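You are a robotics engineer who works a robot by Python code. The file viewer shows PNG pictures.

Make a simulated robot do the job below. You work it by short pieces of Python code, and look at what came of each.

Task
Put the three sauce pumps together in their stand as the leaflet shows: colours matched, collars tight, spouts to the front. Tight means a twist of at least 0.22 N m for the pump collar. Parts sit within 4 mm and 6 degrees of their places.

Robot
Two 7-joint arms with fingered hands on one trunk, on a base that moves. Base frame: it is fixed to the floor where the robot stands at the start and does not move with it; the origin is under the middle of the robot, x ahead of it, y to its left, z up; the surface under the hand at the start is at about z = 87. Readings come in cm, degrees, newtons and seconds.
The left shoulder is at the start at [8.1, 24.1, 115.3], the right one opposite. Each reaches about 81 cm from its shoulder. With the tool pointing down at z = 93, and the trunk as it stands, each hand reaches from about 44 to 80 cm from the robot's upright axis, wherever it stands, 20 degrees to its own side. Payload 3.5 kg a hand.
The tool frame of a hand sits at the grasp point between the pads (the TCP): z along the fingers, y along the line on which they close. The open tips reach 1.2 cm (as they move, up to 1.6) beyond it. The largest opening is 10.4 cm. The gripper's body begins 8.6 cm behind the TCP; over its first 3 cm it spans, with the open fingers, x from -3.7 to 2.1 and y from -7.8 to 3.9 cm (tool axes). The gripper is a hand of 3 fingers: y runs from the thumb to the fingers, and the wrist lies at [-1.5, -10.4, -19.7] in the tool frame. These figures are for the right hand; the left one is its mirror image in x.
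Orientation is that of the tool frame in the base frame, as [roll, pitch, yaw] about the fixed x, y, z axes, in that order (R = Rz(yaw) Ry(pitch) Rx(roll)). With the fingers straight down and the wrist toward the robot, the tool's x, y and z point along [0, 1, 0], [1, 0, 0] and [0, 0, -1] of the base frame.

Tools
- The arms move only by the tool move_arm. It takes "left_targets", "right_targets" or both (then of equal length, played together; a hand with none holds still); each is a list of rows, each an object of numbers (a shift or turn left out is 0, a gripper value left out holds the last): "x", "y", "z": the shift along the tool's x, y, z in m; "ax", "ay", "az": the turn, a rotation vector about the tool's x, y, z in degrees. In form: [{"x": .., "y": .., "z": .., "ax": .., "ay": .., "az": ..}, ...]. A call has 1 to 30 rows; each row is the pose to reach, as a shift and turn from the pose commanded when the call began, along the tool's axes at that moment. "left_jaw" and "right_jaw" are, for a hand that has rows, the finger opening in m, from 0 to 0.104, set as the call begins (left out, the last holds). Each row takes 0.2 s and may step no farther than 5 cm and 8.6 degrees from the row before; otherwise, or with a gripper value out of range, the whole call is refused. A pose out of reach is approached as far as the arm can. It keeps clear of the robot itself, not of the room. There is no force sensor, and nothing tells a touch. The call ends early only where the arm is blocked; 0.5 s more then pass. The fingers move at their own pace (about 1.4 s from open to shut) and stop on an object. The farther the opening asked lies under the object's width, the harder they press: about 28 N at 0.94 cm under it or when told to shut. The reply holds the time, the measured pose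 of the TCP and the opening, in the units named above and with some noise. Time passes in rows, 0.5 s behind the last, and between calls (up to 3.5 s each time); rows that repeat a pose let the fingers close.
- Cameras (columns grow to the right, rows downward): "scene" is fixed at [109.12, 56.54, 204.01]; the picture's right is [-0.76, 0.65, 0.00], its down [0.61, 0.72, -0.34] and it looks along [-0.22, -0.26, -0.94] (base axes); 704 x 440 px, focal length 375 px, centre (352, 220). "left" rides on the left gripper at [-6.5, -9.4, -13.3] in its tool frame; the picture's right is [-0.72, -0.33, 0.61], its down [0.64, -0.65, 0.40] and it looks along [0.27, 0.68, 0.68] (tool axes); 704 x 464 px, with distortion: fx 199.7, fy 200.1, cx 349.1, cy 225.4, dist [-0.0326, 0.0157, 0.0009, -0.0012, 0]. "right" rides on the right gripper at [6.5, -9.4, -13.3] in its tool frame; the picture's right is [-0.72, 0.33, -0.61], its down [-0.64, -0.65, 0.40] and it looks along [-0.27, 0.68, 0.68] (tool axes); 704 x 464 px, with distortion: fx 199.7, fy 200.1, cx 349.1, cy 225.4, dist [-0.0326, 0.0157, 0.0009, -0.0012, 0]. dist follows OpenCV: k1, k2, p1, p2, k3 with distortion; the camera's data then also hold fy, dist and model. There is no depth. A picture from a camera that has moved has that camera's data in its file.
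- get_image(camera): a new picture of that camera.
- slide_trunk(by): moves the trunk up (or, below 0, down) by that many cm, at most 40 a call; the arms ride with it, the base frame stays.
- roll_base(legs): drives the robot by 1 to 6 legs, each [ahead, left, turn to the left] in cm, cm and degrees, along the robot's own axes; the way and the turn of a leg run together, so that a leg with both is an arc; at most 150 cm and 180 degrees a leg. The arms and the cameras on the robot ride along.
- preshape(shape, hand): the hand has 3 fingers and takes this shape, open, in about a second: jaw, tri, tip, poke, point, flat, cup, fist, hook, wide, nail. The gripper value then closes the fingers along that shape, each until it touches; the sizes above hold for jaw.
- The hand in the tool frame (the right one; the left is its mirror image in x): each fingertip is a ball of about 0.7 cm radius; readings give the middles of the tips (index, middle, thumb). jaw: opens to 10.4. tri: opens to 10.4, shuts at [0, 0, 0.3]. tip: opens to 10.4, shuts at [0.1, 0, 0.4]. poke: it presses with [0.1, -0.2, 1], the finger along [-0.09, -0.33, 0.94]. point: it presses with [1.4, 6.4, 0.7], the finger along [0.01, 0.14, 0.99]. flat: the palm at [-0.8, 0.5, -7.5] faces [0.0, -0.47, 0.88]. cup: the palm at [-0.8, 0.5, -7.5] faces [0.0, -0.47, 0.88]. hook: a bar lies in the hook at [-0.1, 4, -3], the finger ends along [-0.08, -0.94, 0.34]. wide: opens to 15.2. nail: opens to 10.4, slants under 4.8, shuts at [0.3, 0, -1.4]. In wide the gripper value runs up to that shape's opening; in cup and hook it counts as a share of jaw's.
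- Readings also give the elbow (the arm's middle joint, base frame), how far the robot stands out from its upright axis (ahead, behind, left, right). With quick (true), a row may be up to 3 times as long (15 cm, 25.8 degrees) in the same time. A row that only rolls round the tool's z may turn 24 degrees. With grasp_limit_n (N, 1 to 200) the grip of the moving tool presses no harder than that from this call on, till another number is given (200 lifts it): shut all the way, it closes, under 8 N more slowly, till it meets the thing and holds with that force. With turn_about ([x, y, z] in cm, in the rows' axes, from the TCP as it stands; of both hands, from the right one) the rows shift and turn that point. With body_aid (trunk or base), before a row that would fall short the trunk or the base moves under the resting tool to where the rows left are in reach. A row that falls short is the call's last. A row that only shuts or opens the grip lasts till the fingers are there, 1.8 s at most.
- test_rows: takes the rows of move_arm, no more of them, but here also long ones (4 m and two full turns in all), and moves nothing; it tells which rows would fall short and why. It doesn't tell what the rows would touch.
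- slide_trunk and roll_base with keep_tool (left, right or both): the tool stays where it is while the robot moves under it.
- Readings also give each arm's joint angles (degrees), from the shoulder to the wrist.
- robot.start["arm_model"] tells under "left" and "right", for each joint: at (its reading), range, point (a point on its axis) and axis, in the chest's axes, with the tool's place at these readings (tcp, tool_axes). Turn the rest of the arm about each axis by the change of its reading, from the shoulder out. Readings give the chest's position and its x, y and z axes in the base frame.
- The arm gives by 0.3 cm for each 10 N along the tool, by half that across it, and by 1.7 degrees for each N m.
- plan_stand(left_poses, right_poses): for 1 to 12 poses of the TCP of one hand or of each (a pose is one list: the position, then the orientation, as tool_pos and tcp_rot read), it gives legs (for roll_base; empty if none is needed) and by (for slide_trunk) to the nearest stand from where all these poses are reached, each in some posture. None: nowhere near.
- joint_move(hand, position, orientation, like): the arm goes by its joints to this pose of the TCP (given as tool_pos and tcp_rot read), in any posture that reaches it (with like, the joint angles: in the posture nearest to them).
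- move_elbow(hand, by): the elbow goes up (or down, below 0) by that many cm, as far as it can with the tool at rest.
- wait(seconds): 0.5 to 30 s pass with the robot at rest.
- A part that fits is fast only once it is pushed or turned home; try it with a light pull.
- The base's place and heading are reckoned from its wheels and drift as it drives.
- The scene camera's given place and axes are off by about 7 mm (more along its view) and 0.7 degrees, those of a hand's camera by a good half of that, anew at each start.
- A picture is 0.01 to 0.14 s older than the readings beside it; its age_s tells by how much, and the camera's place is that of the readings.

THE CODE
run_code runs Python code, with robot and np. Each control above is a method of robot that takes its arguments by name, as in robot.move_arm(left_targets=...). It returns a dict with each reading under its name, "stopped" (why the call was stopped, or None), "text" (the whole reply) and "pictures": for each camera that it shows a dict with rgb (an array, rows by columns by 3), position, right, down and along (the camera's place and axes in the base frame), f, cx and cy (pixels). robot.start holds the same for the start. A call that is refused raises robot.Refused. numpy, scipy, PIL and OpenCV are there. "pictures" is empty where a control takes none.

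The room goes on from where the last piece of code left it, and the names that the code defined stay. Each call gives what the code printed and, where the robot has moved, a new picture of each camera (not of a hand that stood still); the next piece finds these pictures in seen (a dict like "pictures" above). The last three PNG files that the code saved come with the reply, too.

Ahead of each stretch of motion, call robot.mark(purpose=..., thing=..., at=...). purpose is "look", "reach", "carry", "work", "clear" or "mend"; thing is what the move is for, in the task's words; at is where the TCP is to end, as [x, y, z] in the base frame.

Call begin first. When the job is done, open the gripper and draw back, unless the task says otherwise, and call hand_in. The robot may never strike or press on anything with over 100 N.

Request:
begin()

```text
The code runs in /workdir/runs/start0.
time: 0.0
left_tool_pos: [34.87, 44.87, 121.97]
left_tcp_rot: [180.0, -0.1, 90.0]
left_grip_width: 10.35
left_shape: jaw
left_fingertips: [[-0.58, 5.79, 0.3], [1.14, 5.9, 0.39], [0.03, -5.92, 0.24]]
left_joint angles: [28.4, 93.9, 37.7, 109.5, 100.2, -106.7, 22.9]
left_elbow: [9.22, 54.06, 119.63]
right_tool_pos: [51.41, -1.3, 122.11]
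right_tcp_rot: [-180.0, 0.0, 90.0]
right_grip_width: 10.35
right_shape: jaw
right_fingertips: [[0.56, 5.75, 0.37], [-1.1, 5.92, 0.5], [0.07, -5.89, 0.19]]
right_joint angles: [116.0, 6.2, -57.4, 83.0, 63.2, -115.2, 64.6]
right_elbow: [36.8, -24.77, 125.3]
trunk travel left (down, up): [-25.0, 50.4]
robot x, y, heading: [0.22, -0.05, 0.3]
stands out: [59.0, 24.0, 60.2, 31.9]
chest position: [6.11, 0.03, 115.68]
chest axes: [[0.9853, 0.0, -0.1709], [0.0, 1.0, 0.0], [0.1709, 0.0, 0.9853]]
at 0 s; pictures: scene, right, left
```

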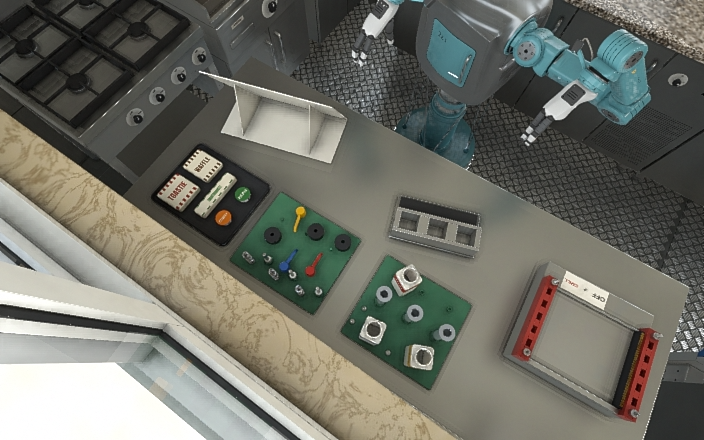

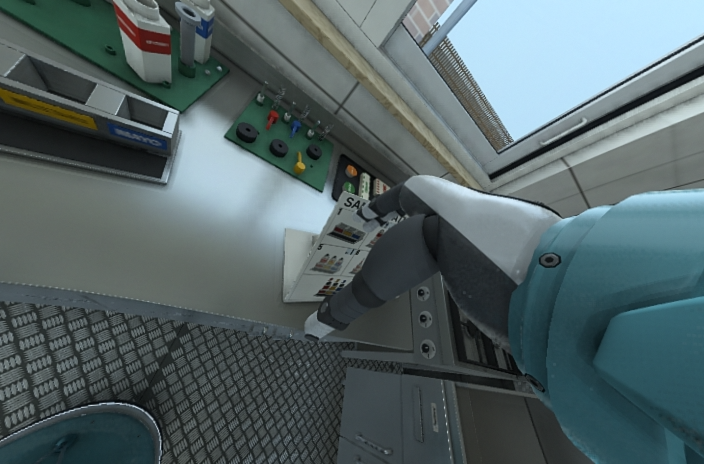

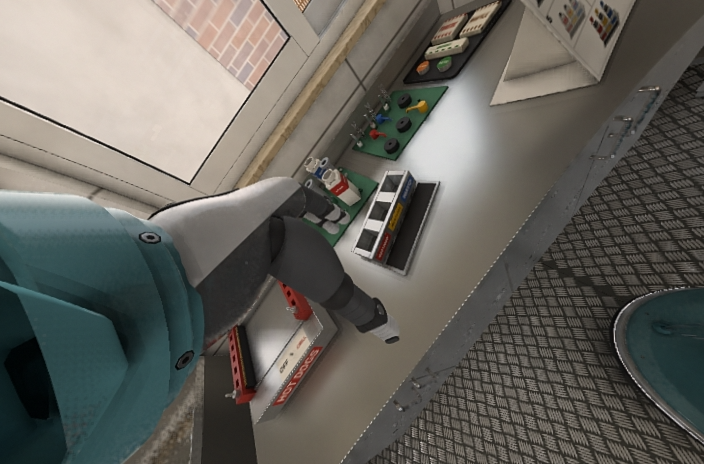

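```python
import numpy as np, cv2
from PIL import Image
print(robot.start.keys())
for k,v in robot.start.items():
    if k not in('pictures','text'): print(k,v)
for c,p in robot.start['pictures'].items():
    print(c,{k:(v if k!='rgb' else v.shape) for k,v in p.items()})
def crop(img,box,s,name):
    x0,y0,x1,y1=box
    im=Image.fromarray(img[y0:y1,x0:x1]).resize(((x1-x0)*s,(y1-y0)*s),Image.LANCZOS); im.save(name)
P=robot.start['pictures']
crop(P['scene']['rgb'],(220,170,500,400),5,'a.png')
crop(P['right']['rgb'],(0,0,420,320),3,'b.png')
crop(P['left']['rgb'],(270,0,640,290),4,'c.png')
```

```text
dict_keys(['stopped', 'text', 'time', 'left_tool_pos', 'left_tcp_rot', 'left_grip_width', 'left_shape', 'left_fingertips', 'left_joint angles', 'left_elbow', 'right_tool_pos', 'right_tcp_rot', 'right_grip_width', 'right_shape', 'right_fingertips', 'right_joint angles', 'right_elbow', 'trunk travel left (down, up)', 'robot x, y, heading', 'stands out', 'chest position', 'chest axes', 'pictures', 'arm_model'])
stopped None
time 0.0
left_tool_pos [34.87, 44.87, 121.97]
left_tcp_rot [180.0, -0.1, 90.0]
left_grip_width 10.35
left_shape jaw
left_fingertips [[-0.58, 5.79, 0.3], [1.14, 5.9, 0.39], [0.03, -5.92, 0.24]]
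left_joint angles [28.4, 93.9, 37.7, 109.5, 100.2, -106.7, 22.9]
left_elbow [9.22, 54.06, 119.63]
right_tool_pos [51.41, -1.3, 122.11]
right_tcp_rot [-180.0, 0.0, 90.0]
right_grip_width 10.35
right_shape jaw
right_fingertips [[0.56, 5.75, 0.37], [-1.1, 5.92, 0.5], [0.07, -5.89, 0.19]]
right_joint angles [116.0, 6.2, -57.4, 83.0, 63.2, -115.2, 64.6]
right_elbow [36.8, -24.77, 125.3]
trunk travel left (down, up) [-25.0, 50.4]
robot x, y, heading [0.22, -0.05, 0.3]
stands out [59.0, 24.0, 60.2, 31.9]
chest position [6.11, 0.03, 115.68]
chest axes [[0.9853, 0.0, -0.1709], [0.0, 1.0, 0.0], [0.1709, 0.0, 0.9853]]
arm_model {'left': {'at': [28.36, 93.89, 37.7, 109.5, 100.23, -106.71, 22.87], 'range': [[-66.0, 170.0], [-23.0, 147.0], [-147.0, 147.0], [2.0, 144.0], [-164.0, 164.0], [-115.0, 115.0], [-172.0, 172.0]], 'point': [[2.0, 17.35, 0.0], [2.0, 24.05, 0.0], [1.71, 33.08, 0.54], [2.2, 54.02, 4.42], [6.01, 53.37, 12.95], [13.47, 46.32, 28.86], [17.48, 46.32, 25.1]], 'axis': [[0.0, -1.0, 0.0], [0.88, 0.0, 0.475], [0.0322, -0.9977, -0.0597], [0.9131, 0.0537, -0.4042], [-0.3939, 0.3722, -0.8404], [-0.2659, -0.9214, -0.2835], [-0.7294, 0.0, 0.684]], 'slides': [False, False, False, False, False, False, False], 'tcp': [27.13, 44.81, 11.21], 'tool_axes': [[0.0001, 1.0, 0.0001], [0.9853, -0.0001, 0.1709], [0.1709, 0.0, -0.9853]]}, 'right': {'at': [116.04, 6.22, -57.4, 83.01, 63.23, -115.16, 64.65], 'range': [[-66.0, 170.0], [-23.0, 147.0], [-147.0, 147.0], [2.0, 144.0], [-164.0, 164.0], [-115.0, 115.0], [-172.0, 172.0]], 'point': [[2.0, -17.35, 0.0], [2.0, -24.05, 0.0], [10.08, -25.03, 3.95], [28.5, -24.91, 14.67], [30.7, -18.23, 20.84], [29.86, -2.74, 31.69], [33.87, -2.74, 27.93]], 'axis': [[0.0, -1.0, 0.0], [0.439, 0.0, -0.8985], [0.8932, -0.1083, 0.4364], [-0.4222, -0.5356, 0.7313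], [-0.0446, 0.8181, 0.5734], [0.6182, -0.4282, 0.6591], [0.7292, -0.0004, -0.6843]], 'slides': [False, False, False, False, False, False, False], 'tcp': [43.51, -1.24, 14.04], 'tool_axes': [[0.0004, 1.0, -0.0002], [0.9853, -0.0003, 0.1706], [0.1706, -0.0003, -0.9853]]}}
scene {'position': array([109.12,  56.54, 204.01]), 'right': array([-0.7632,  0.6462,  0.    ]), 'down': array([ 0.6066,  0.7165, -0.3444]), 'along': array([-0.2225, -0.2628, -0.9388]), 'f': 375.2, 'cx': 352.0, 'cy': 220.0, 'age_s': 0.092, 'rgb': (440, 704, 3)}
right {'position': array([ 41.85,   5.31, 135.18]), 'right': array([ 0.3263, -0.7206,  0.6117]), 'down': array([-0.6543, -0.6393, -0.404 ]), 'along': array([ 0.6822, -0.2684, -0.6801]), 'f': 199.7, 'cx': 349.1, 'cy': 225.4, 'fy': 200.1, 'dist': array([-0.0326,  0.0157,  0.0009, -0.0012,  0.    ]), 'model': 'radial', 'age_s': 0.017, 'rgb': (464, 704, 3)}
left {'position': array([ 25.4 ,  38.45, 135.3 ]), 'right': array([-0.3255, -0.7191, -0.614 ]), 'down': array([-0.6528,  0.6407, -0.4043]), 'along': array([ 0.6841,  0.2691, -0.678 ]), 'f': 199.7, 'cx': 349.1, 'cy': 225.4, 'fy': 200.1, 'dist': array([-0.0326,  0.0157,  0.0009, -0.0012,  0.    ]), 'model': 'radial', 'age_s': 0.04, 'rgb': (464, 704, 3)}
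at 0 s; pictures: a.png, b.png, c.png
```

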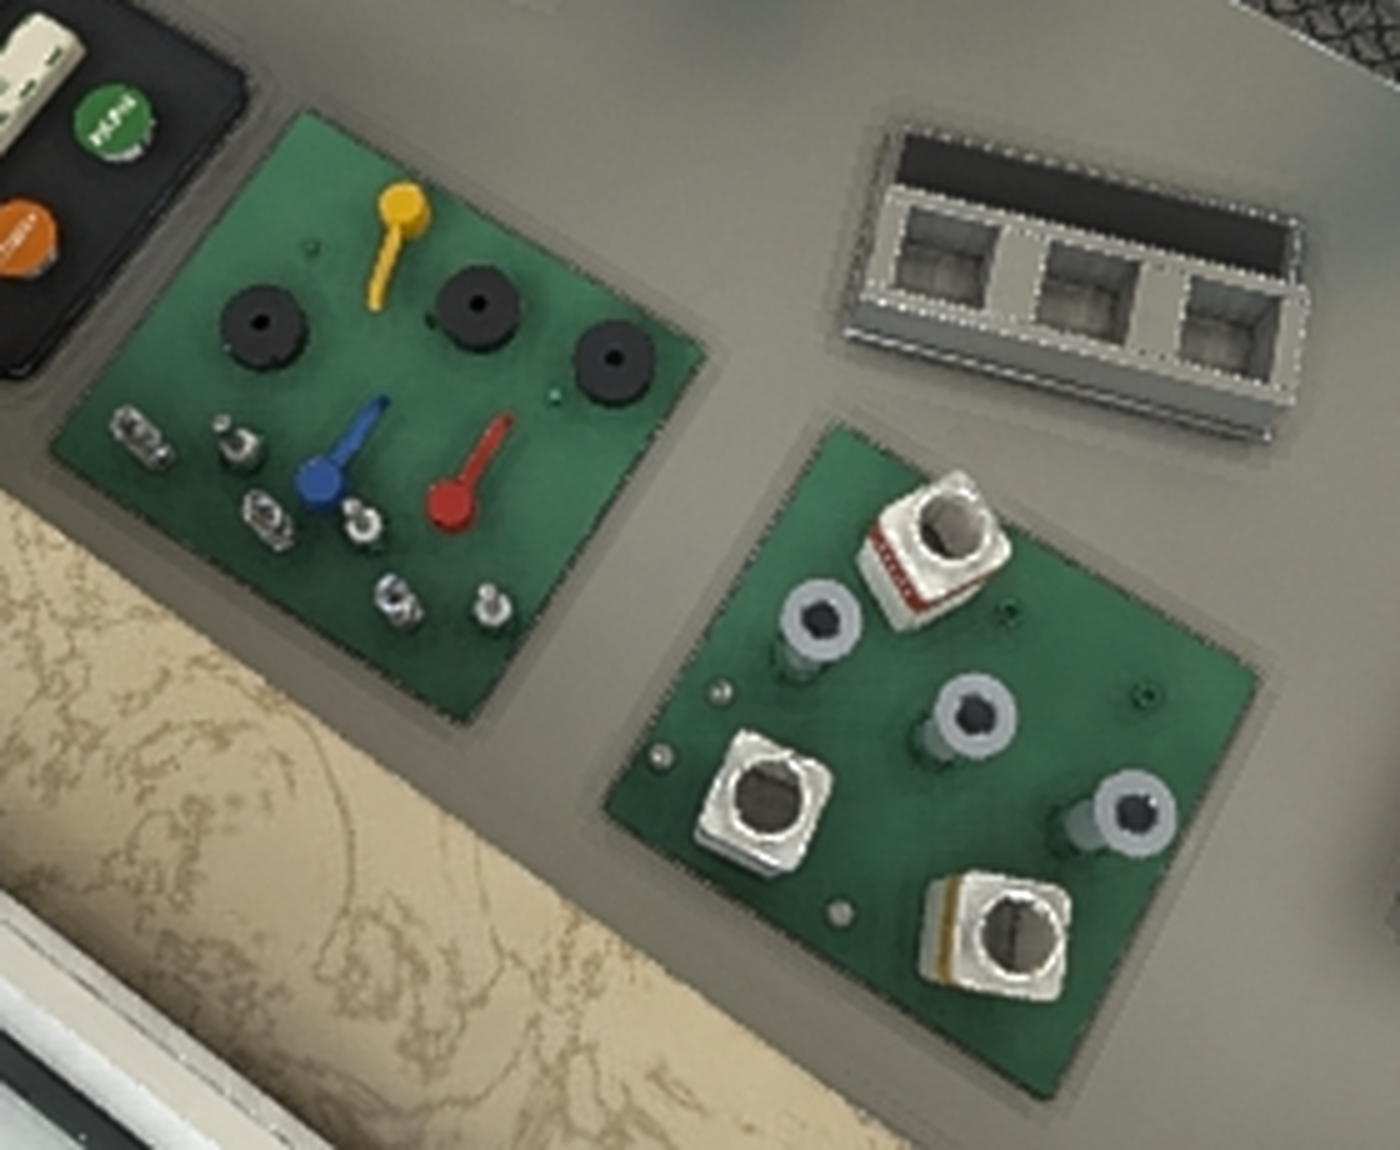

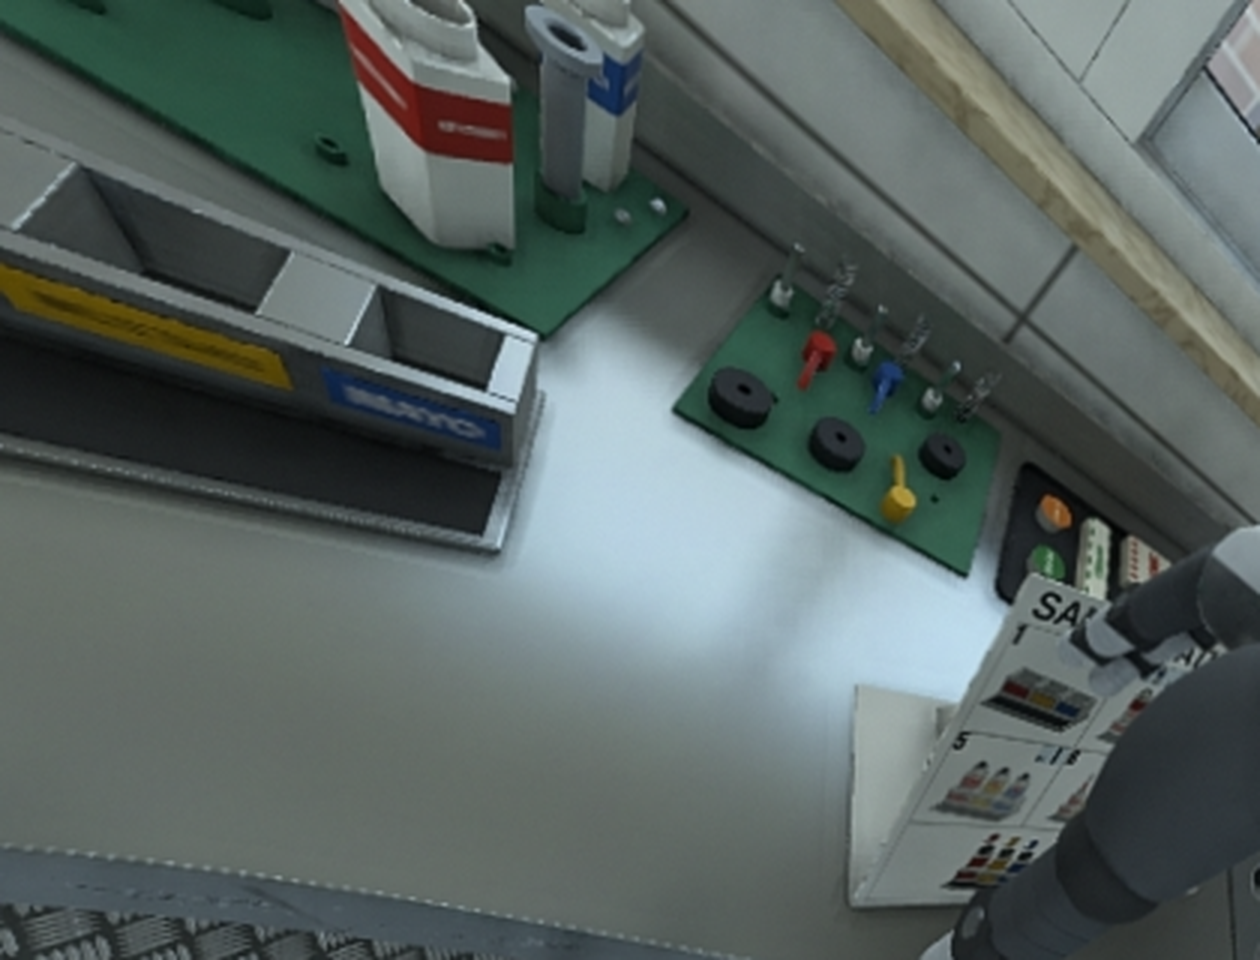

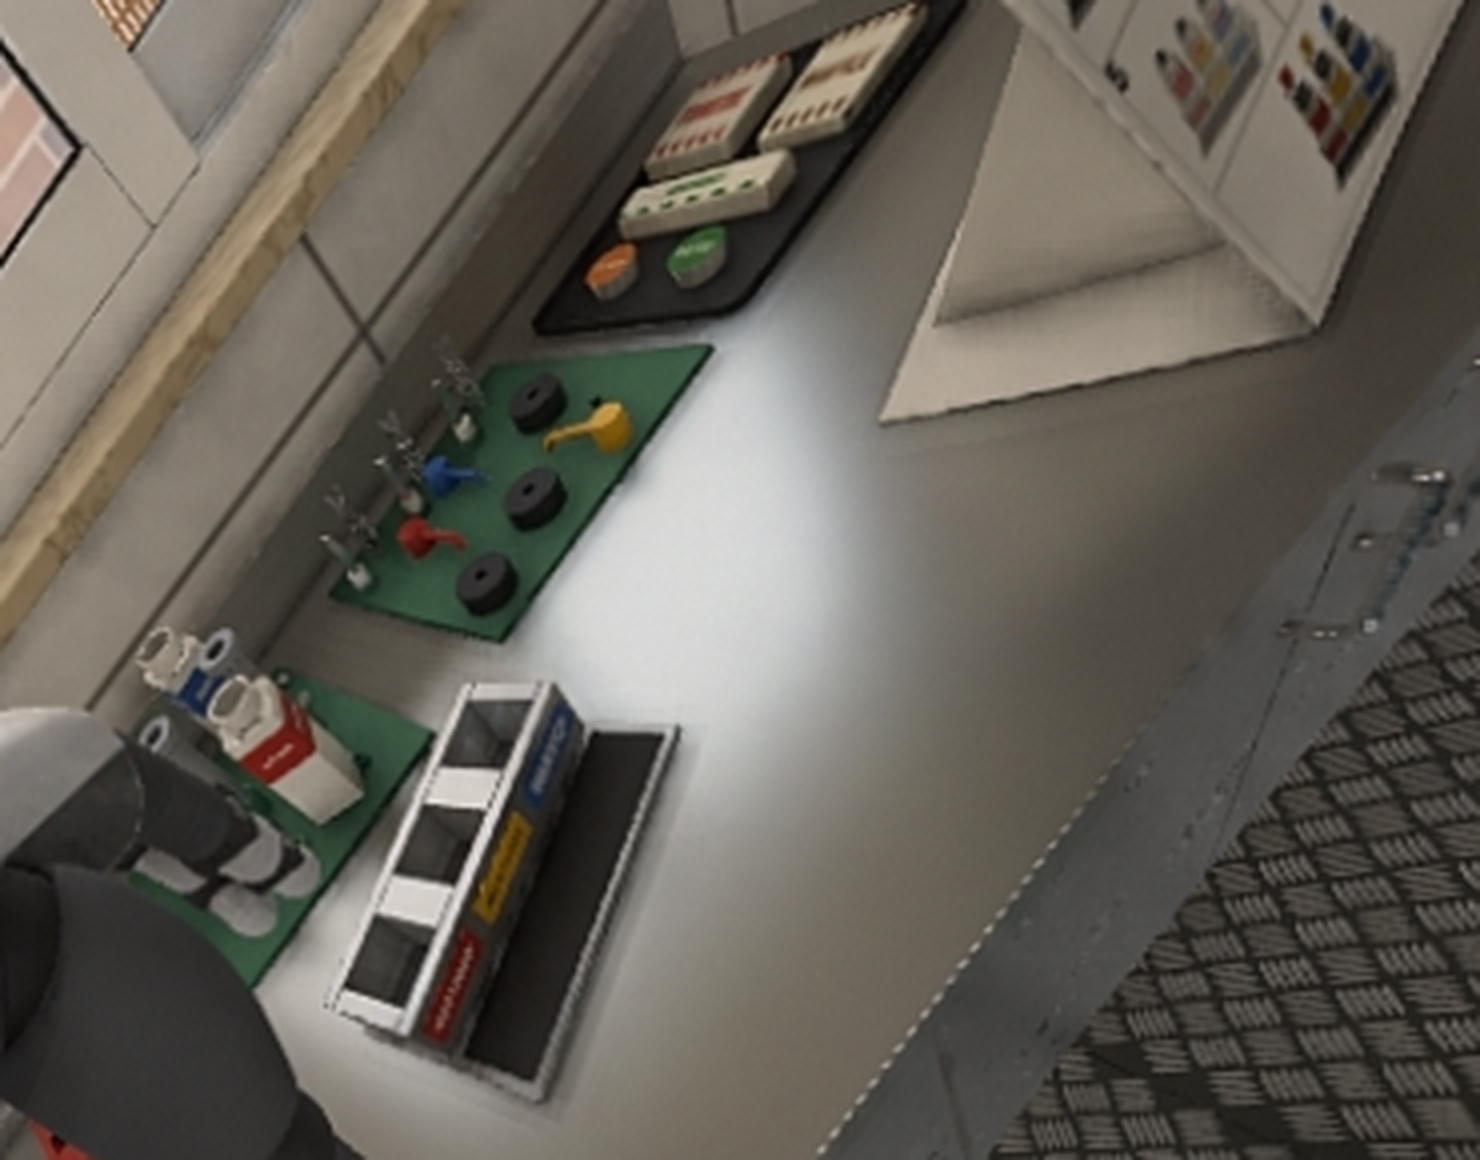

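```python
from scipy.spatial.transform import Rotation as Rot
def ray(p,u,v):
    u=float(u);v=float(v)
    if 'dist' in p:
        K=np.array([[p['f'],0,p['cx']],[0,p.get('fy',p['f']),p['cy']],[0,0,1]])
        xy=cv2.undistortPointsIter(np.array([[[u,v]]]),K,np.array(p['dist']),None,None,(3,50,1e-9))[0,0]
    else:
        xy=np.array([(u-p['cx'])/p['f'],(v-p['cy'])/p['f']])
    d=np.array(p['right'])*xy[0]+np.array(p['down'])*xy[1]+np.array(p['along'])
    return np.array(p['position'],float),d/np.linalg.norm(d)
def onz(p,u,v,z):
    o,d=ray(p,u,v); return o+d*(z-o[2])/d[2]
def proj(p,X):
    X=np.atleast_2d(np.array(X,float))-np.array(p['position'])
    x=X@np.array(p['right']);y=X@np.array(p['down']);z=X@np.array(p['along'])
    x=x/z;y=y/z
    if 'dist' in p:
        k1,k2,p1,p2,k3=p['dist'];r2=x*x+y*y;f=1+k1*r2+k2*r2*r2+k3*r2**3
        x,y=x*f+2*p1*x*y+p2*(r2+2*x*x),y*f+p1*(r2+2*y*y)+2*p2*x*y
    return np.stack([p['cx']+p['f']*x,p['cy']+p.get('fy',p['f'])*y],1)
def tri(obs):
    A=np.zeros((3,3));b=np.zeros(3);R=[]
    for p,u,v in obs:
        o,d=ray(p,u,v);M=np.eye(3)-np.outer(d,d);A+=M;b+=M@o;R.append((o,M))
    X=np.linalg.solve(A,b)
    return X,[round(float(np.linalg.norm(M@(X-o))),2) for o,M in R]
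np.set_printoptions(precision=2,suppress=True,linewidth=160)
S=P['scene'];R0=P['right'];L0=P['left']
def sa(x,y): return (S,220+(x+.5)/5-.5,170+(y+.5)/5-.5)
def rb(x,y): return (R0,(x+.5)/3-.5,(y+.5)/3-.5)
def lc(x,y): return (L0,270+(x+.5)/4-.5,(y+.5)/4-.5)
pts={'matA near right':[sa(308,110),rb(965,573),lc(712,346)],
'matA near left':[sa(706,352),rb(674,410),lc(502,641)],
'matA far left':[sa(468,724),lc(331,595)],
'matA far right':[sa(50,452),rb(1002,432),lc(490,366)],
'matB near right':[sa(840,424),rb(543,337),lc(432,736)],
'matB far right':[sa(604,805),rb(688,211)],
'collar1 top':[sa(614,357),rb(743,388),lc(482,575)],
'collar2 top':[sa(478,302),rb(841,437),lc(529,490)],
'collar3 top':[sa(261,322),rb(946,449),lc(532,397)],
'yellow':[sa(402,204),rb(900,497),lc(614,420)],
'red':[sa(450,506),rb(820,342),lc(412,533)],
'cyl1 top':[sa(821,619),rb(567,36),lc(217,651)],
'redjar top':[sa(953,522),lc(231,698)],
'bluejar top':[sa(768,796),lc(157,647)],
'stand top right front':[sa(890,186),rb(517,410),lc(553,682)],
'stand top right back':[sa(862,290),rb(538,338),lc(466,686)],
'stand top left back':[sa(1292,402),lc(330,1000)],
'stand top left front':[sa(1310,288),lc(410,1032)],
'tray right front':[sa(893,125),rb(497,550),lc(680,727)],
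'tray left front':[sa(1303,218),lc(543,1098)],
}
for k,o in pts.items(): print(k,*tri(o))
for n,(u,v) in {'counter edge1':(250,57),'edge2':(687,287),'edge3':(472,172),'leaf base1':(221,131),'leaf base2':(331,163),'leaf base3':(347,119)}.items(): print(n,onz(S,u,v,87))
print('leaf top',tri([(S,333,108),rb(1030,577)]))
for n,(u,v) in {'sill1':(0,110),'sill2':(455,439)}.items(): print(n,[onz(S,u,v,z) for z in(87,110,120,130)])
```

```text
matA near right [93.15  0.95 87.48] [0.42, 0.49, 0.35]
matA near left [83.61 30.95 87.02] [0.08, 0.27, 0.29]
matA far left [110.16  39.38  86.89] [0.1, 0.1]
matA far right [119.96   9.38  87.58] [0.23, 0.26, 0.29]
matB near right [80.25 40.51 87.27] [0.32, 0.16, 0.26]
matB far right [106.69  48.8   87.76] [0.32, 0.32]
collar1 top [88.82 28.3  90.  ] [0.29, 0.44, 0.34]
collar2 top [93.2  19.88 89.97] [0.29, 0.32, 0.26]
collar3 top [104.62  12.09  89.88] [0.41, 0.38, 0.29]
yellow [92.65 11.3  89.63] [0.39, 0.68, 0.58]
red [102.67  29.21  89.89] [0.37, 0.47, 0.33]
cyl1 top [ 91.91  49.77 101.96] [0.16, 0.38, 0.35]
redjar top [ 83.05  50.38 102.34] [0.05, 0.05]
bluejar top [100.33  54.72 102.21] [0.0, 0.0]
stand top right front [68.88 31.66 93.45] [0.14, 0.31, 0.3]
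stand top right back [74.91 35.89 93.44] [0.34, 0.24, 0.26]
stand top left back [59.77 57.78 93.11] [0.09, 0.09]
stand top left front [53.46 53.48 93.09] [0.03, 0.03]
tray right front [63.27 27.26 87.21] [0.37, 0.36, 0.19]
tray left front [47.24 49.66 87.27] [0.01, 0.01]
counter edge1 [ 67.82 -54.62  87.  ]
edge2 [ 16.05 108.26  87.  ]
edge3 [37.95 37.21 87.  ]
leaf base1 [ 95.48 -33.34  87.  ]
leaf base2 [73.23  2.71 87.  ]
leaf base3 [57.17 -7.67 87.  ]
leaf top (array([ 69.32,   0.65, 112.82]), [0.29, 0.29])
sill1 [array([153.21, -94.17,  87.  ]), array([144.54, -64.54, 110.  ]), array([140.77, -51.66, 120.  ]), array([137.  , -38.78, 130.  ])]
sill2 [array([101.12,  90.7 ,  87.  ]), array([102.69,  83.99, 110.  ]), array([103.37,  81.07, 120.  ]), array([104.06,  78.15, 130.  ])]
at 0 s; pictures: none, as the robot has not moved
```

```python
def RM(rpy): return Rot.from_euler('xyz',rpy,degrees=True).as_matrix()
def RPY(R): return Rot.from_matrix(R).as_euler('xyz',degrees=True)
def Rz(a): return Rot.from_euler('z',a,degrees=True).as_matrix()
def Ry(a): return Rot.from_euler('y',a,degrees=True).as_matrix()
def Rx(a): return Rot.from_euler('x',a,degrees=True).as_matrix()
DOWN=np.array([[0,1,0],[1,0,0],[0,0,-1.]]).T
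def ori(yaw,tilt=0,side=0): # tilt>0: fingers point forward
    return Rz(yaw)@Ry(-tilt)@Rx(side)@DOWN
CAM={}
for h,p in(('left',L0),('right',R0)):
    R=RM(robot.start[h+'_tcp_rot']);t=np.array(robot.start[h+'_tool_pos'])
    CAM[h]=(R.T@(p['position']-t),R.T@np.array([p['right'],p['down'],p['along']]).T)
    print(h,CAM[h][0],CAM[h][1].T.round(4).tolist())
def camat(h,t,R):
    c,A=CAM[h];B=R@A
    return dict(position=np.array(t)+R@c,right=B[:,0],down=B[:,1],along=B[:,2],f=199.7,fy=200.1,cx=349.1,cy=225.4,dist=R0['dist'])
print(onz(S,199,71,112.8),onz(S,333,108,112.8))
tl=np.array([69.3,0.65,112.8]);tr=onz(S,199,71,112.8);bl=np.array([57.2,-7.7,87.3]);br=bl+(tr-tl)
leaf=np.array([tl,tr,br,bl]);n=np.cross(bl-tl,tr-tl);n/=np.linalg.norm(n);print(leaf,n)
mask=np.zeros((464,704),np.uint8)
cv2.fillPoly(mask,[np.array([(300,335),(345,280),(375,240),(350,215),(410,172),(480,185),(560,210),(600,195),(704,188),(704,464),(590,464),(505,350),(490,305),(440,275),(400,300),(330,342)])],1)
g=np.array([tl+(tr-tl)*a+(bl-tl)*b for a in np.linspace(0,1,15) for b in np.linspace(0,1,11)])
best=[]
rng=np.random.default_rng(0)
for i in range(30000):
    t=rng.uniform([45,-60,100],[75,-10,125]);yaw=rng.uniform(-30,40);tilt=rng.uniform(-10,30)
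    R=ori(yaw,tilt)
    if min((t+R@np.array(q)-tl)@n for q in([0,7.5,1],[0,-7,1],[0,7.5,-5]))<7: continue
    c=camat('right',t,R)
    if ((g-c['position'])@c['along']).min()<3: continue
    uv=proj(c,g)
    if uv.min()<4 or uv[:,0].max()>700 or uv[:,1].max()>460: continue
    if mask[uv[:,1].astype(int),uv[:,0].astype(int)].sum()>1: continue
    U=uv.reshape(15,11,2)
    s=min(np.linalg.norm(np.diff(U,axis=0),axis=2).min()/3,np.linalg.norm(np.diff(U,axis=1),axis=2).min()/3)
    best.append((s,t,yaw,tilt))
best.sort(key=lambda a:-a[0])
for b in best[:10]: print(b, camat('right',b[1],ori(b[2],b[3]))['position'])
def UV(u,v,z=0):
    a=np.radians(17.6);return np.array([u*np.cos(a)-v*np.sin(a),u*np.sin(a)+v*np.cos(a),z])
def toUV(X):
    a=np.radians(17.6);return np.array([X[0]*np.cos(a)+X[1]*np.sin(a),-X[0]*np.sin(a)+X[1]*np.cos(a),X[2]])
for nm,(x,y,z) in {'ball1':(720,692,88.2),'ball2':(661,756,88.2),'ball3':(840,913,88.2),'cyl1':(821,619,102),'cyl2':(975,714,102),'cyl3':(1135,812,102),'jarR':(953,522,102.3),'jarB':(768,796,102.3),'jarY':(1022,934,102.3),'p1':(492,606,89.5),'p2':(362,524,89.5),'p3':(238,445,89.5),'s1':(405,612,88),'s2':(280,535,88),'s3':(158,455,88),'blue':(320,482,89.9)}.items():
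    X=onz(*sa(x,y),z);print(nm,X,toUV(X))
crop(S['rgb'],(0,60,480,440),3,'a.png')
```

```text
left [ -6.4   -9.47 -13.34] [[-0.7202, -0.3255, 0.6127], [0.64, -0.6528, 0.4054], [0.2679, 0.6841, 0.6785]]
right [  6.61  -9.56 -13.07] [[-0.7206, 0.3263, -0.6117], [-0.6393, -0.6543, 0.404], [-0.2684, 0.6822, 0.6801]]
[ 91.81 -35.67 112.8 ] [ 69.31   0.96 112.8 ]
[[ 69.3    0.65 112.8 ]
 [ 91.81 -35.67 112.8 ]
 [ 79.71 -44.02  87.3 ]
 [ 57.2   -7.7   87.3 ]] [-0.74 -0.46  0.5 ]
(np.float64(4.786928894157326), array([ 69.98, -49.2 , 115.33]), 36.85898634957172, 16.68268368974562) [ 55.69 -51.65 125.11]
(np.float64(4.743638312225474), array([ 71.79, -49.92, 119.  ]), 39.92897008847535, 16.135872617362764) [ 57.72 -53.07 128.9 ]
(np.float64(4.661955946188611), array([ 69.86, -47.7 , 116.85]), 36.48008717046659, 22.3093951515729) [ 54.83 -50.59 125.32]
(np.float64(4.629038893912488), array([ 70.25, -45.76, 122.23]), 34.24294953205644, 19.223261513121585) [ 55.52 -47.8  131.42]
(np.float64(4.615279587607021), array([ 69.47, -48.31, 117.45]), 39.493144772313414, 18.753522036313747) [ 55.03 -51.64 126.75]
(np.float64(4.6108060817803045), array([ 67.98, -43.08, 116.74]), 39.765995018491466, 26.756583674014117) [ 52.67 -47.23 124.11]
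(np.float64(4.596220644030733), array([ 71.39, -48.76, 122.88]), 37.030270555787936, 20.183018746758627) [ 56.64 -51.6  131.84]
(np.float64(4.591146380476964), array([ 73.59, -53.51, 122.8 ]), 39.542832504667345, 18.08320126086462) [ 59.24 -56.79 132.26]
(np.float64(4.576590221109536), array([ 69.71, -43.11, 123.96]), 31.08722062515786, 16.700689602658166) [ 55.24 -44.12 133.73]
(np.float64(4.530802887114448), array([ 71.6 , -39.18, 121.47]), 34.38919894912169, 11.62216063723232) [ 57.97 -40.5  132.35]
ball1 [97.33 48.05 88.2 ] [107.3   16.37  88.2 ]
ball2 [102.48  48.61  88.2 ] [112.38  15.34  88.2 ]
ball3 [100.25  62.11  88.2 ] [114.34  28.89  88.2 ]
cyl1 [ 92.04  49.66 102.  ] [102.74  19.51 102.  ]
cyl2 [ 89.14  58.68 102.  ] [102.71  28.98 102.  ]
cyl3 [ 86.22  67.71 102.  ] [102.65  38.47 102.  ]
jarR [ 83.02  50.42 102.3 ] [ 94.38  22.96 102.3 ]
jarB [100.33  54.73 102.3 ] [112.19  21.83 102.3 ]
jarY [ 94.93  68.17 102.3 ] [111.1   36.28 102.3 ]
p1 [104.69  35.3   89.5 ] [110.46   2.    89.5 ]
p2 [107.67  26.17  89.5 ] [110.54  -7.61  89.5 ]
p3 [110.58  17.15  89.5 ] [110.59 -17.09  89.5 ]
s1 [108.94  31.85  88.  ] [113.47  -2.58  88.  ]
s2 [111.98  23.02  88.  ] [113.7  -11.92  88.  ]
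s3 [114.85  13.89  88.  ] [113.67 -21.49  88.  ]
blue [108.07  22.49  89.9 ] [109.81 -11.24  89.9 ]
at 0 s; pictures: a.png
```

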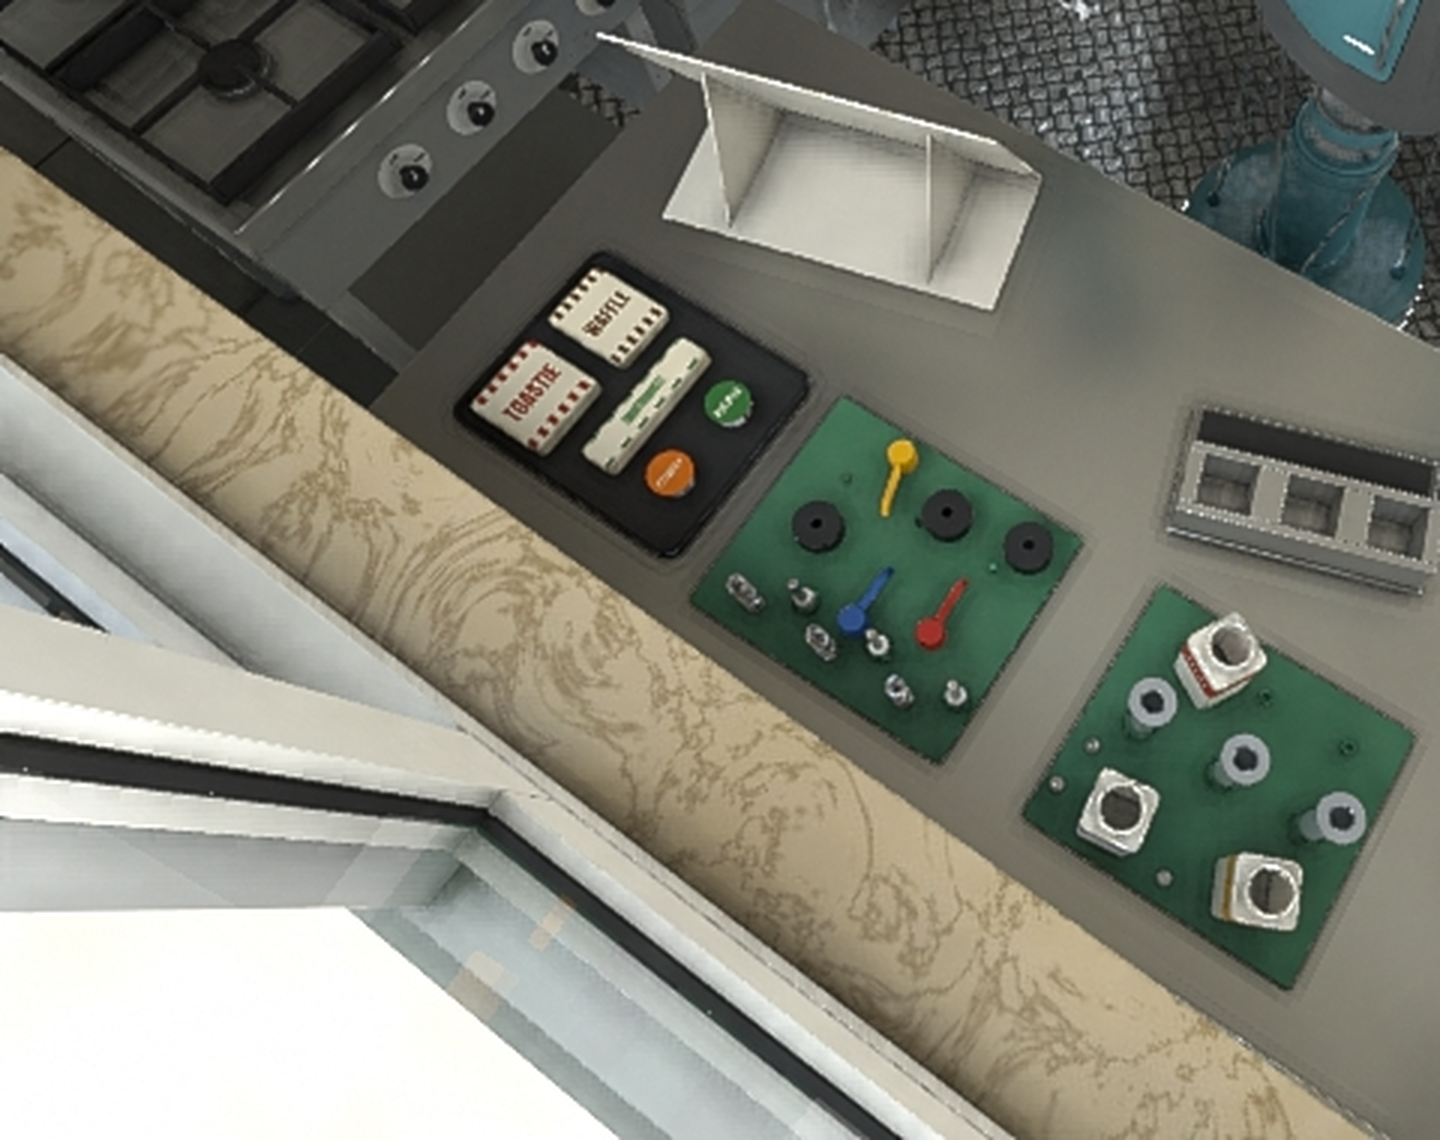

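```python
def pose(t,R): return [float(x) for x in list(t)+list(RPY(R))]
Y0=17.6
for tilt in (0,15,30):
    lp=[pose(UV(114,29,88.5),ori(Y0,tilt)),pose(UV(112,15,88.5),ori(Y0,tilt)),pose(UV(112,22,99),ori(Y0,tilt)),pose(UV(74.5,23,105),ori(Y0,tilt))]
    rp=[pose(UV(113.7,-21,92),ori(Y0,tilt)),pose(UV(113.5,-2.6,92),ori(Y0,tilt)),pose(UV(74.5,23,105),ori(Y0+17,tilt))]
    for a in (dict(left_poses=lp),dict(right_poses=rp),dict(left_poses=lp,right_poses=rp)):
        r=robot.plan_stand(**a); print(tilt,list(a),r['text'] if isinstance(r,dict) else r)
# sill: line along v through scene & right cams
def line_uz(obs):
    A=[];b=[]
    for p,u,v in obs:
        o,d=ray(p,u,v);o=toUV(o);d=toUV(d);n=np.array([d[2],-d[0]]);n/=np.linalg.norm(n);A.append(n);b.append(n@o[[0,2]])
    return np.linalg.lstsq(np.array(A),np.array(b),rcond=None)[0]
print('sill top edge',line_uz([(S,0,110),(S,447,438),rb(900,0),rb(1260,330)]))
print('sill bottom edge',line_uz([rb(835,0),rb(1260,385),lc(455,0),lc(0,650)]))
print('sill top edge2',line_uz([(S,0,110),(S,447,438),lc(385,0),lc(0,580)]))
print('wall foot',[toUV(onz(*q,87)) for q in (rb(700,190),rb(1040,440),lc(500,320),lc(250,640))])
for i in range(4):
    r=robot.get_image(camera='right'); p=r['pictures']['right']; print(p['position'],p['along'].round(4).tolist(),{k:v for k,v in r.items() if k not in('pictures',)})
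```

```text
0 ['left_poses'] legs: None
by: None
0 ['right_poses'] legs: None
by: None
0 ['left_poses', 'right_poses'] legs: None
by: None
15 ['left_poses'] legs: [[15.0, 15.0, 0.0], [0.0, 0.0, -30.0]]
by: -20.0
15 ['right_poses'] legs: [[22.5, 0.0, 0.0], [0.0, 0.0, 60.0]]
by: -10.0
15 ['left_poses', 'right_poses'] legs: None
by: None
30 ['left_poses'] legs: [[15.0, 15.0, 0.0], [0.0, 0.0, -30.0]]
by: -20.0
30 ['right_poses'] legs: [[22.5, 0.0, 0.0], [0.0, 0.0, 60.0]]
by: -10.0
30 ['left_poses', 'right_poses'] legs: None
by: None
sill top edge [121.1  117.16]
sill bottom edge [ 33.52 136.68]
sill top edge2 [121.13 115.59]
wall foot [array([122.53,  15.68,  87.  ]), array([122.95, -33.85,  87.  ]), array([121.86, -34.55,  87.  ]), array([126.1 ,  12.57,  87.  ])]
[ 41.85   5.31 135.18] [0.6822, -0.2684, -0.6801] {'stopped': None, 'text': 'taken', 'taken': ''}
[ 41.85   5.31 135.18] [0.6822, -0.2684, -0.6801] {'stopped': None, 'text': 'taken', 'taken': ''}
[ 41.85   5.31 135.18] [0.6822, -0.2684, -0.6801] {'stopped': None, 'text': 'taken', 'taken': ''}
[ 41.85   5.31 135.18] [0.6822, -0.2684, -0.6801] {'stopped': None, 'text': 'taken', 'taken': ''}
at 0 s; pictures: scene
```

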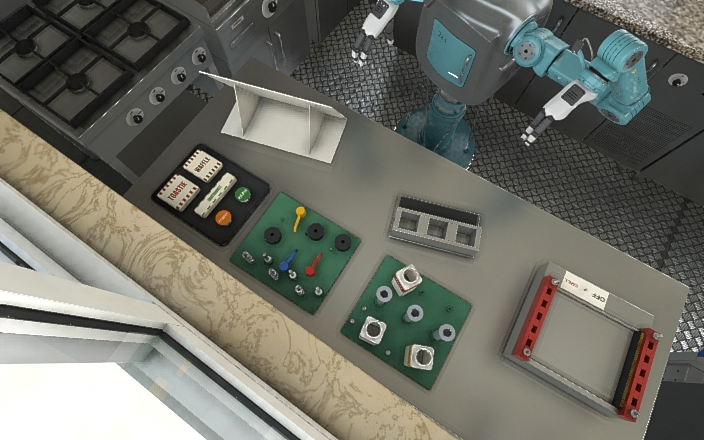

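```python
CMD={h:(np.array(robot.start[h+'_tool_pos']),RM(robot.start[h+'_tcp_rot'])) for h in('left','right')}
def row(h,t,R,base=None):
    t0,R0_=base or CMD[h]
    d=R0_.T@(np.array(t,float)-t0)/100; a=Rot.from_matrix(R0_.T@R).as_rotvec(degrees=True)
    return dict(x=float(d[0]),y=float(d[1]),z=float(d[2]),ax=float(a[0]),ay=float(a[1]),az=float(a[2]))
for x in (70,74,78,82,86,90,95):
    r=robot.test_rows(right_targets=[row('right',[x,-24,90],ori(0))]); print(x,r['text'])
for h,(u,v,z) in (('right',(113.7,-12,92)),('left',(114.3,29,88.5)),('right',(114.3,29,88.5)),('right',(107,16,88.5))):
    for yaw in (-30,0,17.6,35,60):
        r=robot.plan_stand(**{h+'_poses':[pose(UV(u,v,z),ori(yaw))]}); print(h,u,v,yaw,r['text'].replace('\n',' '))
```

```text
70 every row is in reach
right fingertips at the last pose, as now bent (base frame): [[75.8, -23.4, 89.6], [75.9, -25.1, 89.5], [64.1, -24.0, 89.7]]
74 every row is in reach
right fingertips at the last pose, as now bent (base frame): [[79.8, -23.4, 89.6], [79.9, -25.1, 89.5], [68.1, -24.0, 89.7]]
78 right hand would fall short: row 1 (row 1: the arm is stretched; short by 2.1 cm and 0.0 degrees; the last pose is in reach with the trunk moved by -5.0 cm; with body_aid the robot looks for a place from which the rows are in reach)
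right fingertips at the last pose, as now bent (base frame): [[83.8, -23.4, 89.6], [83.9, -25.1, 89.5], [72.1, -24.0, 89.7]]
82 right hand would fall short: row 1 (row 1: the arm is stretched; short by 8.3 cm and 0.0 degrees; the last pose is in reach with the trunk moved by -15.0 cm; with body_aid the robot looks for a place from which the rows are in reach)
right fingertips at the last pose, as now bent (base frame): [[87.8, -23.4, 89.6], [87.9, -25.1, 89.5], [76.1, -24.0, 89.7]]
86 right hand would fall short: row 1 (row 1: the arm is stretched; short by 14.2 cm and 0.0 degrees; no clear posture reaches the last pose from here; it does with the base 10.0 cm ahead and 0.0 to the left and the trunk moved by -15.0; with body_aid the robot looks for a place from which the rows are in reach)
right fingertips at the last pose, as now bent (base frame): [[91.8, -23.4, 89.6], [91.9, -25.1, 89.5], [80.1, -24.0, 89.7]]
90 right hand would fall short: row 1 (row 1: the arm is stretched; short by 19.5 cm and 0.0 degrees; no clear posture reaches the last pose from here; it does with the base 20.0 cm ahead and 0.0 to the left; with body_aid the robot looks for a place from which the rows are in reach)
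right fingertips at the last pose, as now bent (base frame): [[95.8, -23.4, 89.6], [95.9, -25.1, 89.5], [84.1, -24.0, 89.7]]
95 right hand would fall short: row 1 (row 1: the arm is stretched; short by 26.5 cm and 0.0 degrees; no clear posture reaches the last pose from here; it does with the base 20.0 cm ahead and 0.0 to the left and the trunk moved by -15.0; with body_aid the robot looks for a place from which the rows are in reach)
right fingertips at the last pose, as now bent (base frame): [[100.8, -23.4, 89.6], [100.9, -25.1, 89.5], [89.1, -24.0, 89.7]]
right 113.7 -12 -30 legs: None by: None
right 113.7 -12 0 legs: None by: None
right 113.7 -12 17.6 legs: None by: None
right 113.7 -12 35 legs: None by: None
right 113.7 -12 60 legs: None by: None
left 114.3 29 -30 legs: None by: None
left 114.3 29 0 legs: None by: None
left 114.3 29 17.6 legs: None by: None
left 114.3 29 35 legs: None by: None
left 114.3 29 60 legs: None by: None
right 114.3 29 -30 legs: None by: None
right 114.3 29 0 legs: None by: None
right 114.3 29 17.6 legs: None by: None
right 114.3 29 35 legs: None by: None
right 114.3 29 60 legs: None by: None
right 107 16 -30 legs: [[15.0, 22.5, 0.0], [0.0, 0.0, 90.0]] by: -10.0
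right 107 16 0 legs: [[15.0, 22.5, 0.0], [0.0, 0.0, 90.0]] by: -10.0
right 107 16 17.6 legs: [[15.0, 22.5, 0.0], [0.0, 0.0, 60.0]] by: -10.0
right 107 16 35 legs: [[15.0, 22.5, 0.0], [0.0, 0.0, 60.0]] by: -10.0
right 107 16 60 legs: [[15.0, 22.5, 0.0], [0.0, 0.0, 60.0]] by: -10.0
at 0 s; pictures: scene
```

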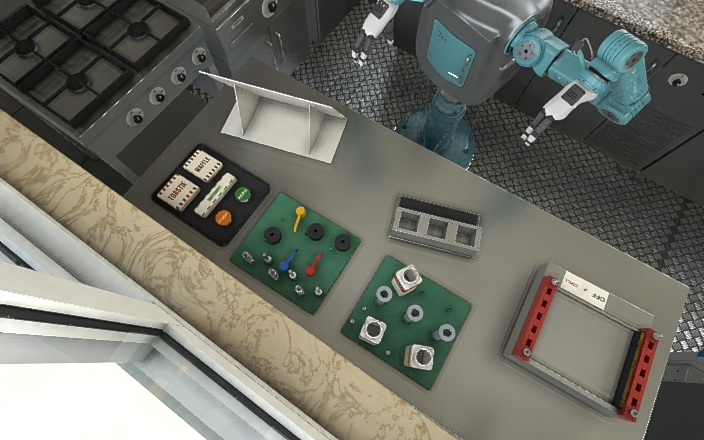

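```python
from scipy.optimize import least_squares
AM=robot.start['arm_model']
def rodr(a,th):
    K=np.array([[0,-a[2],a[1]],[a[2],0,-a[0]],[-a[1],a[0],0]]);return np.eye(3)+np.sin(th)*K+(1-np.cos(th))*K@K
ARM={}
for h in AM:
    m=AM[h];ax=np.array(m['axis']);ax/=np.linalg.norm(ax,axis=1)[:,None]
    T=np.array(m['tool_axes']).T;U_,_,V_=np.linalg.svd(T)
    ARM[h]=dict(at=np.array(m['at']),rng=np.array(m['range']),pt=np.array(m['point']),ax=ax,tcp=np.array(m['tcp']),T=U_@V_)
def fk(h,q,full=False):
    m=ARM[h];R=np.eye(3);t=np.zeros(3);pts=[];axs=[]
    dq=np.radians(np.array(q)-m['at'])
    for i in range(7):
        pts.append(R@m['pt'][i]+t);axs.append(R@m['ax'][i])
        Ri=rodr(m['ax'][i],dq[i]);ti=m['pt'][i]-Ri@m['pt'][i]
        t=R@ti+t;R=R@Ri
    if full: return R@m['tcp']+t,R@m['T'],np.array(pts),np.array(axs)
    return R@m['tcp']+t,R@m['T']
def ik(h,t,R,chest,q0,iters=60,margin=1.0):
    cp,cR=chest;tt=cR.T@(np.array(t,float)-cp);RR=cR.T@R;m=ARM[h];q=np.array(q0,float)
    lo=m['rng'][:,0]+margin;hi=m['rng'][:,1]-margin;q=np.clip(q,lo,hi)
    for it in range(iters):
        p,Rc,pts,axs=fk(h,q,True)
        e=np.r_[tt-p,20*Rot.from_matrix(RR@Rc.T).as_rotvec()]
        if np.linalg.norm(e)<0.02: break
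        J=np.vstack([np.cross(axs,p-pts).T,20*axs.T])
        free=np.ones(7,bool)
        for k in range(3):
            Jf=J*free;d=np.degrees(Jf.T@np.linalg.solve(Jf@Jf.T+1.0*np.eye(6),e))
            bad=((q<=lo+1e-6)&(d<0))|((q>=hi-1e-6)&(d>0))
            if not bad.any(): break
            free&=~bad
        s=np.abs(d).max()
        if s>15:d*=15/s
        q=np.clip(q+d,lo,hi)
    p,Rc,pts,axs=fk(h,q,True)
    err=np.linalg.norm(np.r_[tt-p,20*Rot.from_matrix(RR@Rc.T).as_rotvec()])
    return q,err,pts@cR.T+cp
LAST=dict(robot.start)
def chest(r=None):
    r=r or LAST;return np.array(r['chest position']),np.array(r['chest axes']).T
for h in ARM:
    t,R=fk(h,LAST[h+'_joint angles']);cp,cR=chest();print(h,cp+cR@t,RPY(cR@R))
best=[]
cen=leaf.mean(0)
g=np.array([tl+(tr-tl)*a+(bl-tl)*b for a in np.linspace(0,1,15) for b in np.linspace(0.05,0.97,11)])
for i in range(120000):
    yaw=rng.uniform(-60,70);tilt=rng.uniform(-10,50);side=rng.uniform(-45,45)
    R=ori(yaw,tilt,side)
    cpos=cen+n*rng.uniform(17,30)+rng.uniform(-20,20)*(tr-tl)/42.7+rng.uniform(-12,12)*(bl-tl)/29.5
    t=cpos-R@CAM['right'][0]
    if t[2]<97 or min((t+R@np.array(q)-tl)@n for q in([0,7.5,1],[0,-7,1],[0,7.5,-5]))<6: continue
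    c=camat('right',t,R)
    if ((g-c['position'])@c['along']).min()<3: continue
    uv=proj(c,g)
    if uv.min()<4 or uv[:,0].max()>700 or uv[:,1].max()>460: continue
    if mask[uv[:,1].astype(int),uv[:,0].astype(int)].sum()>3: continue
    U=uv.reshape(15,11,2)
    s=min(np.linalg.norm(np.diff(U,axis=0),axis=2).min()/3.05,np.linalg.norm(np.diff(U,axis=1),axis=2).min()/2.7)
    best.append((s,t,yaw,tilt,side))
best.sort(key=lambda a:-a[0])
for b in best[:25]:
    q,e,pts=ik('right',b[1],ori(*b[2:]),chest(),LAST['right_joint angles']);print(round(b[0],2),b[1],np.array(b[2:]),q,round(e,2))
print('rear counter',toUV(onz(S,548,0,90)),toUV(onz(S,703,82,90)))
```

```text
left [ 34.76  44.85 122.11] [179.94  -0.01  90.04]
right [ 51.38  -1.22 122.04] [-179.95    0.08   89.99]
6.24 [ 78.11 -37.47 115.97] [ 64.41  16.62 -20.66] [111.99  23.98 -42.61   7.34  88.13 -75.64 -86.93] 5.9
6.14 [ 79.75 -41.79 114.63] [37.34 20.87 17.08] [104.19  31.45 -34.24  18.    86.24 -81.02 -50.32] 12.06
6.05 [ 78.78 -38.1  115.47] [ 69.85   7.64 -24.6 ] [112.67  22.86 -46.48   8.    84.78 -76.57 -92.6 ] 6.66
5.62 [ 80.23 -40.28 114.69] [ 68.26  13.67 -20.17] [112.13  23.98 -42.85   4.43  85.84 -78.23 -93.04] 9.44
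4.85 [ 81.37 -41.01 113.6 ] [ 67.85  27.43 -16.78] [105.81  27.74 -35.54   8.3   96.49 -75.99 -92.22] 10.43
4.46 [ 75.18 -46.6  105.82] [ 65.82  42.58 -22.74] [  96.01   35.72  -29.83    3.    114.15  -79.65 -106.99] 6.81
4.2 [ 64.78 -16.15 117.41] [ 61.19   6.83 -44.87] [103.3   38.43 -64.38  97.1   59.63 -68.25 -15.47] 0.0
2.66 [ 54.53 -20.17 107.53] [-51.07  -7.42  39.58] [  79.14   47.53  -48.51  126.25   46.28 -103.6   123.41] 0.02
rear counter [-39.12  15.67  90.  ] [-30.74  80.58  90.  ]
at 0 s; pictures: none, as the robot has not moved
```

```python
from scipy.optimize import minimize
dt=cv2.distanceTransform(mask,cv2.DIST_L2,3)
ex=(tr-tl)/np.linalg.norm(tr-tl);ey=(bl-tl)/np.linalg.norm(bl-tl);W=np.linalg.norm(tr-tl);H=np.linalg.norm(bl-tl)
def dleaf(X):
    a=np.clip((X-tl)@ex,0,W);b=np.clip((X-tl)@ey,0,H);return np.linalg.norm(X-(tl+a[:,None]*ex+b[:,None]*ey),axis=1)
HP=np.array([[0,7,1],[0,-7,1],[0,7.5,-5],[0,5,-9],[0,-7,-9],[6.5,-9.4,-13.3],[-1.5,-10.4,-19.7]])
g=np.array([tl+ex*W*a+ey*H*b for a in np.linspace(0,1,15) for b in np.linspace(0.08,0.72,8)])
def cost(x,ret=False):
    t=x[:3];R=ori(*x[3:]);c=camat('right',t,R)
    z=((g-c['position'])@c['along'])
    if z.min()<2: return 100-z.min()
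    uv=proj(c,g);pen=(np.maximum(0,6-uv).sum()+np.maximum(0,uv-[698,458]).sum())*0.02
    ui=np.clip(uv,0,[703,463]).astype(int);pen+=dt[ui[:,1],ui[:,0]].sum()*0.02
    hp=t+HP@R.T;pen+=np.maximum(0,6-dleaf(hp)).sum()+np.maximum(0,95-hp[:,2]).sum()
    U=uv.reshape(15,8,2)
    a=np.linalg.norm(np.diff(U,axis=0),axis=2)/3.05;b=np.linalg.norm(np.diff(U,axis=1),axis=2)/2.7
    s=min(a.min(),b.min())
    w=t+R@np.array([-1.5,-10.4,-19.7]);pen+=max(0,np.linalg.norm(w-[8.1,-24.1,115.3])-56)
    if ret: return s,pen,a.mean(),b.mean()
    return -s+pen+0.004*np.abs(x[3:]).sum()
res=[]
for i in range(40):
    x0=np.r_[rng.uniform([50,-50,100],[75,-15,125]),rng.uniform(-20,70),rng.uniform(0,50),rng.uniform(-40,40)]
    r=minimize(cost,x0,method='Nelder-Mead',options=dict(maxfev=1200,initial_simplex=np.vstack([x0,x0+np.diag([6,6,6,15,15,15])])));res.append((r.fun,r.x))
res.sort(key=lambda a:a[0])
for f,x in res[:14]:
    q,e,pts=ik('right',x[:3],ori(*x[3:]),chest(),LAST['right_joint angles']);print(round(f,2),x,np.array(cost(x,True)),q,round(e,2))
```

```text
-7.85 [ 75.31 -17.76 119.88  77.16  -3.61 -45.97] [ 8.35  0.    9.43 10.82] [110.09  18.28 -59.01  43.76  78.47 -67.16 -71.11] 0.02
-7.74 [ 74.9  -16.85 120.3   78.29  -7.2  -46.91] [ 8.27  0.    9.17 10.26] [111.38  16.77 -60.27  43.62  77.27 -68.81 -71.99] 0.0
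-7.47 [ 74.89 -16.69 121.25  81.03 -15.5  -51.36] [8.06 0.   8.7  9.42] [113.35  15.51 -63.05  43.67  75.55 -70.25 -77.94] 0.0
-7.29 [ 74.9  -20.9  119.9   74.99   2.52 -42.2 ] [ 7.77  0.    8.74 10.04] [108.72  22.17 -55.3   43.71  81.47 -67.98 -70.08] 0.02
-7.15 [ 75.65 -24.8  117.96  73.38   9.17 -41.04] [ 7.65  0.    8.83 10.33] [104.58  27.06 -52.32  43.62  86.41 -64.38 -73.18] 0.0
-6.89 [ 75.45 -26.61 118.97  72.08  15.65 -39.76] [ 7.4   0.    8.81 10.83] [103.42  29.61 -49.08  43.47  90.06 -63.35 -73.23] 0.0
-6.83 [ 64.46 -36.02  96.27   1.13  -5.31  51.61] [7.06 0.   7.85 8.69] [ 69.5   44.26 -30.66  45.41  99.91 -72.93   1.76] 0.01
-6.76 [ 64.99 -35.56  97.05  -8.87 -12.96  60.45] [7.09 0.   7.97 8.87] [ 63.42  46.22 -26.91  53.73  99.16 -67.61  21.05] 0.0
-6.71 [ 73.1  -10.96 124.5   90.54 -50.47 -72.39] [7.56 0.   8.12 7.93] [118.34  15.33 -76.59  60.81  69.54 -70.27 -96.52] 0.0
-6.7 [ 75.38 -28.06 118.16  71.67  19.07 -38.76] [ 7.22  0.    8.74 10.77] [101.3   31.6  -47.33  43.45  93.28 -62.44 -74.82] 0.0
-6.65 [ 75.09 -28.79 117.86  71.03  21.43 -38.37] [ 7.17  0.    8.71 10.79] [ 99.42  33.71 -46.58  45.91  95.05 -61.08 -73.97] 0.0
-6.62 [ 61.39 -33.07  96.1    7.09  -3.32  45.61] [6.89 0.05 7.68 8.59] [ 63.22  49.4  -31.97  63.19  99.84 -70.74   5.3 ] 0.01
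-6.38 [ 73.24 -24.86 127.7   74.15  13.06 -44.57] [ 6.91  0.    8.28 11.61] [112.67  27.01 -48.66  43.52  85.36 -68.93 -70.18] 0.0
-6.13 [ 64.41 -31.39 101.97 -41.98 -41.36  59.64] [ 6.81  0.11  8.63 10.5 ] [ 60.2   49.95 -25.26  84.07  74.34 -73.2   95.67] 0.01
at 0 s; pictures: none, as the robot has not moved
```

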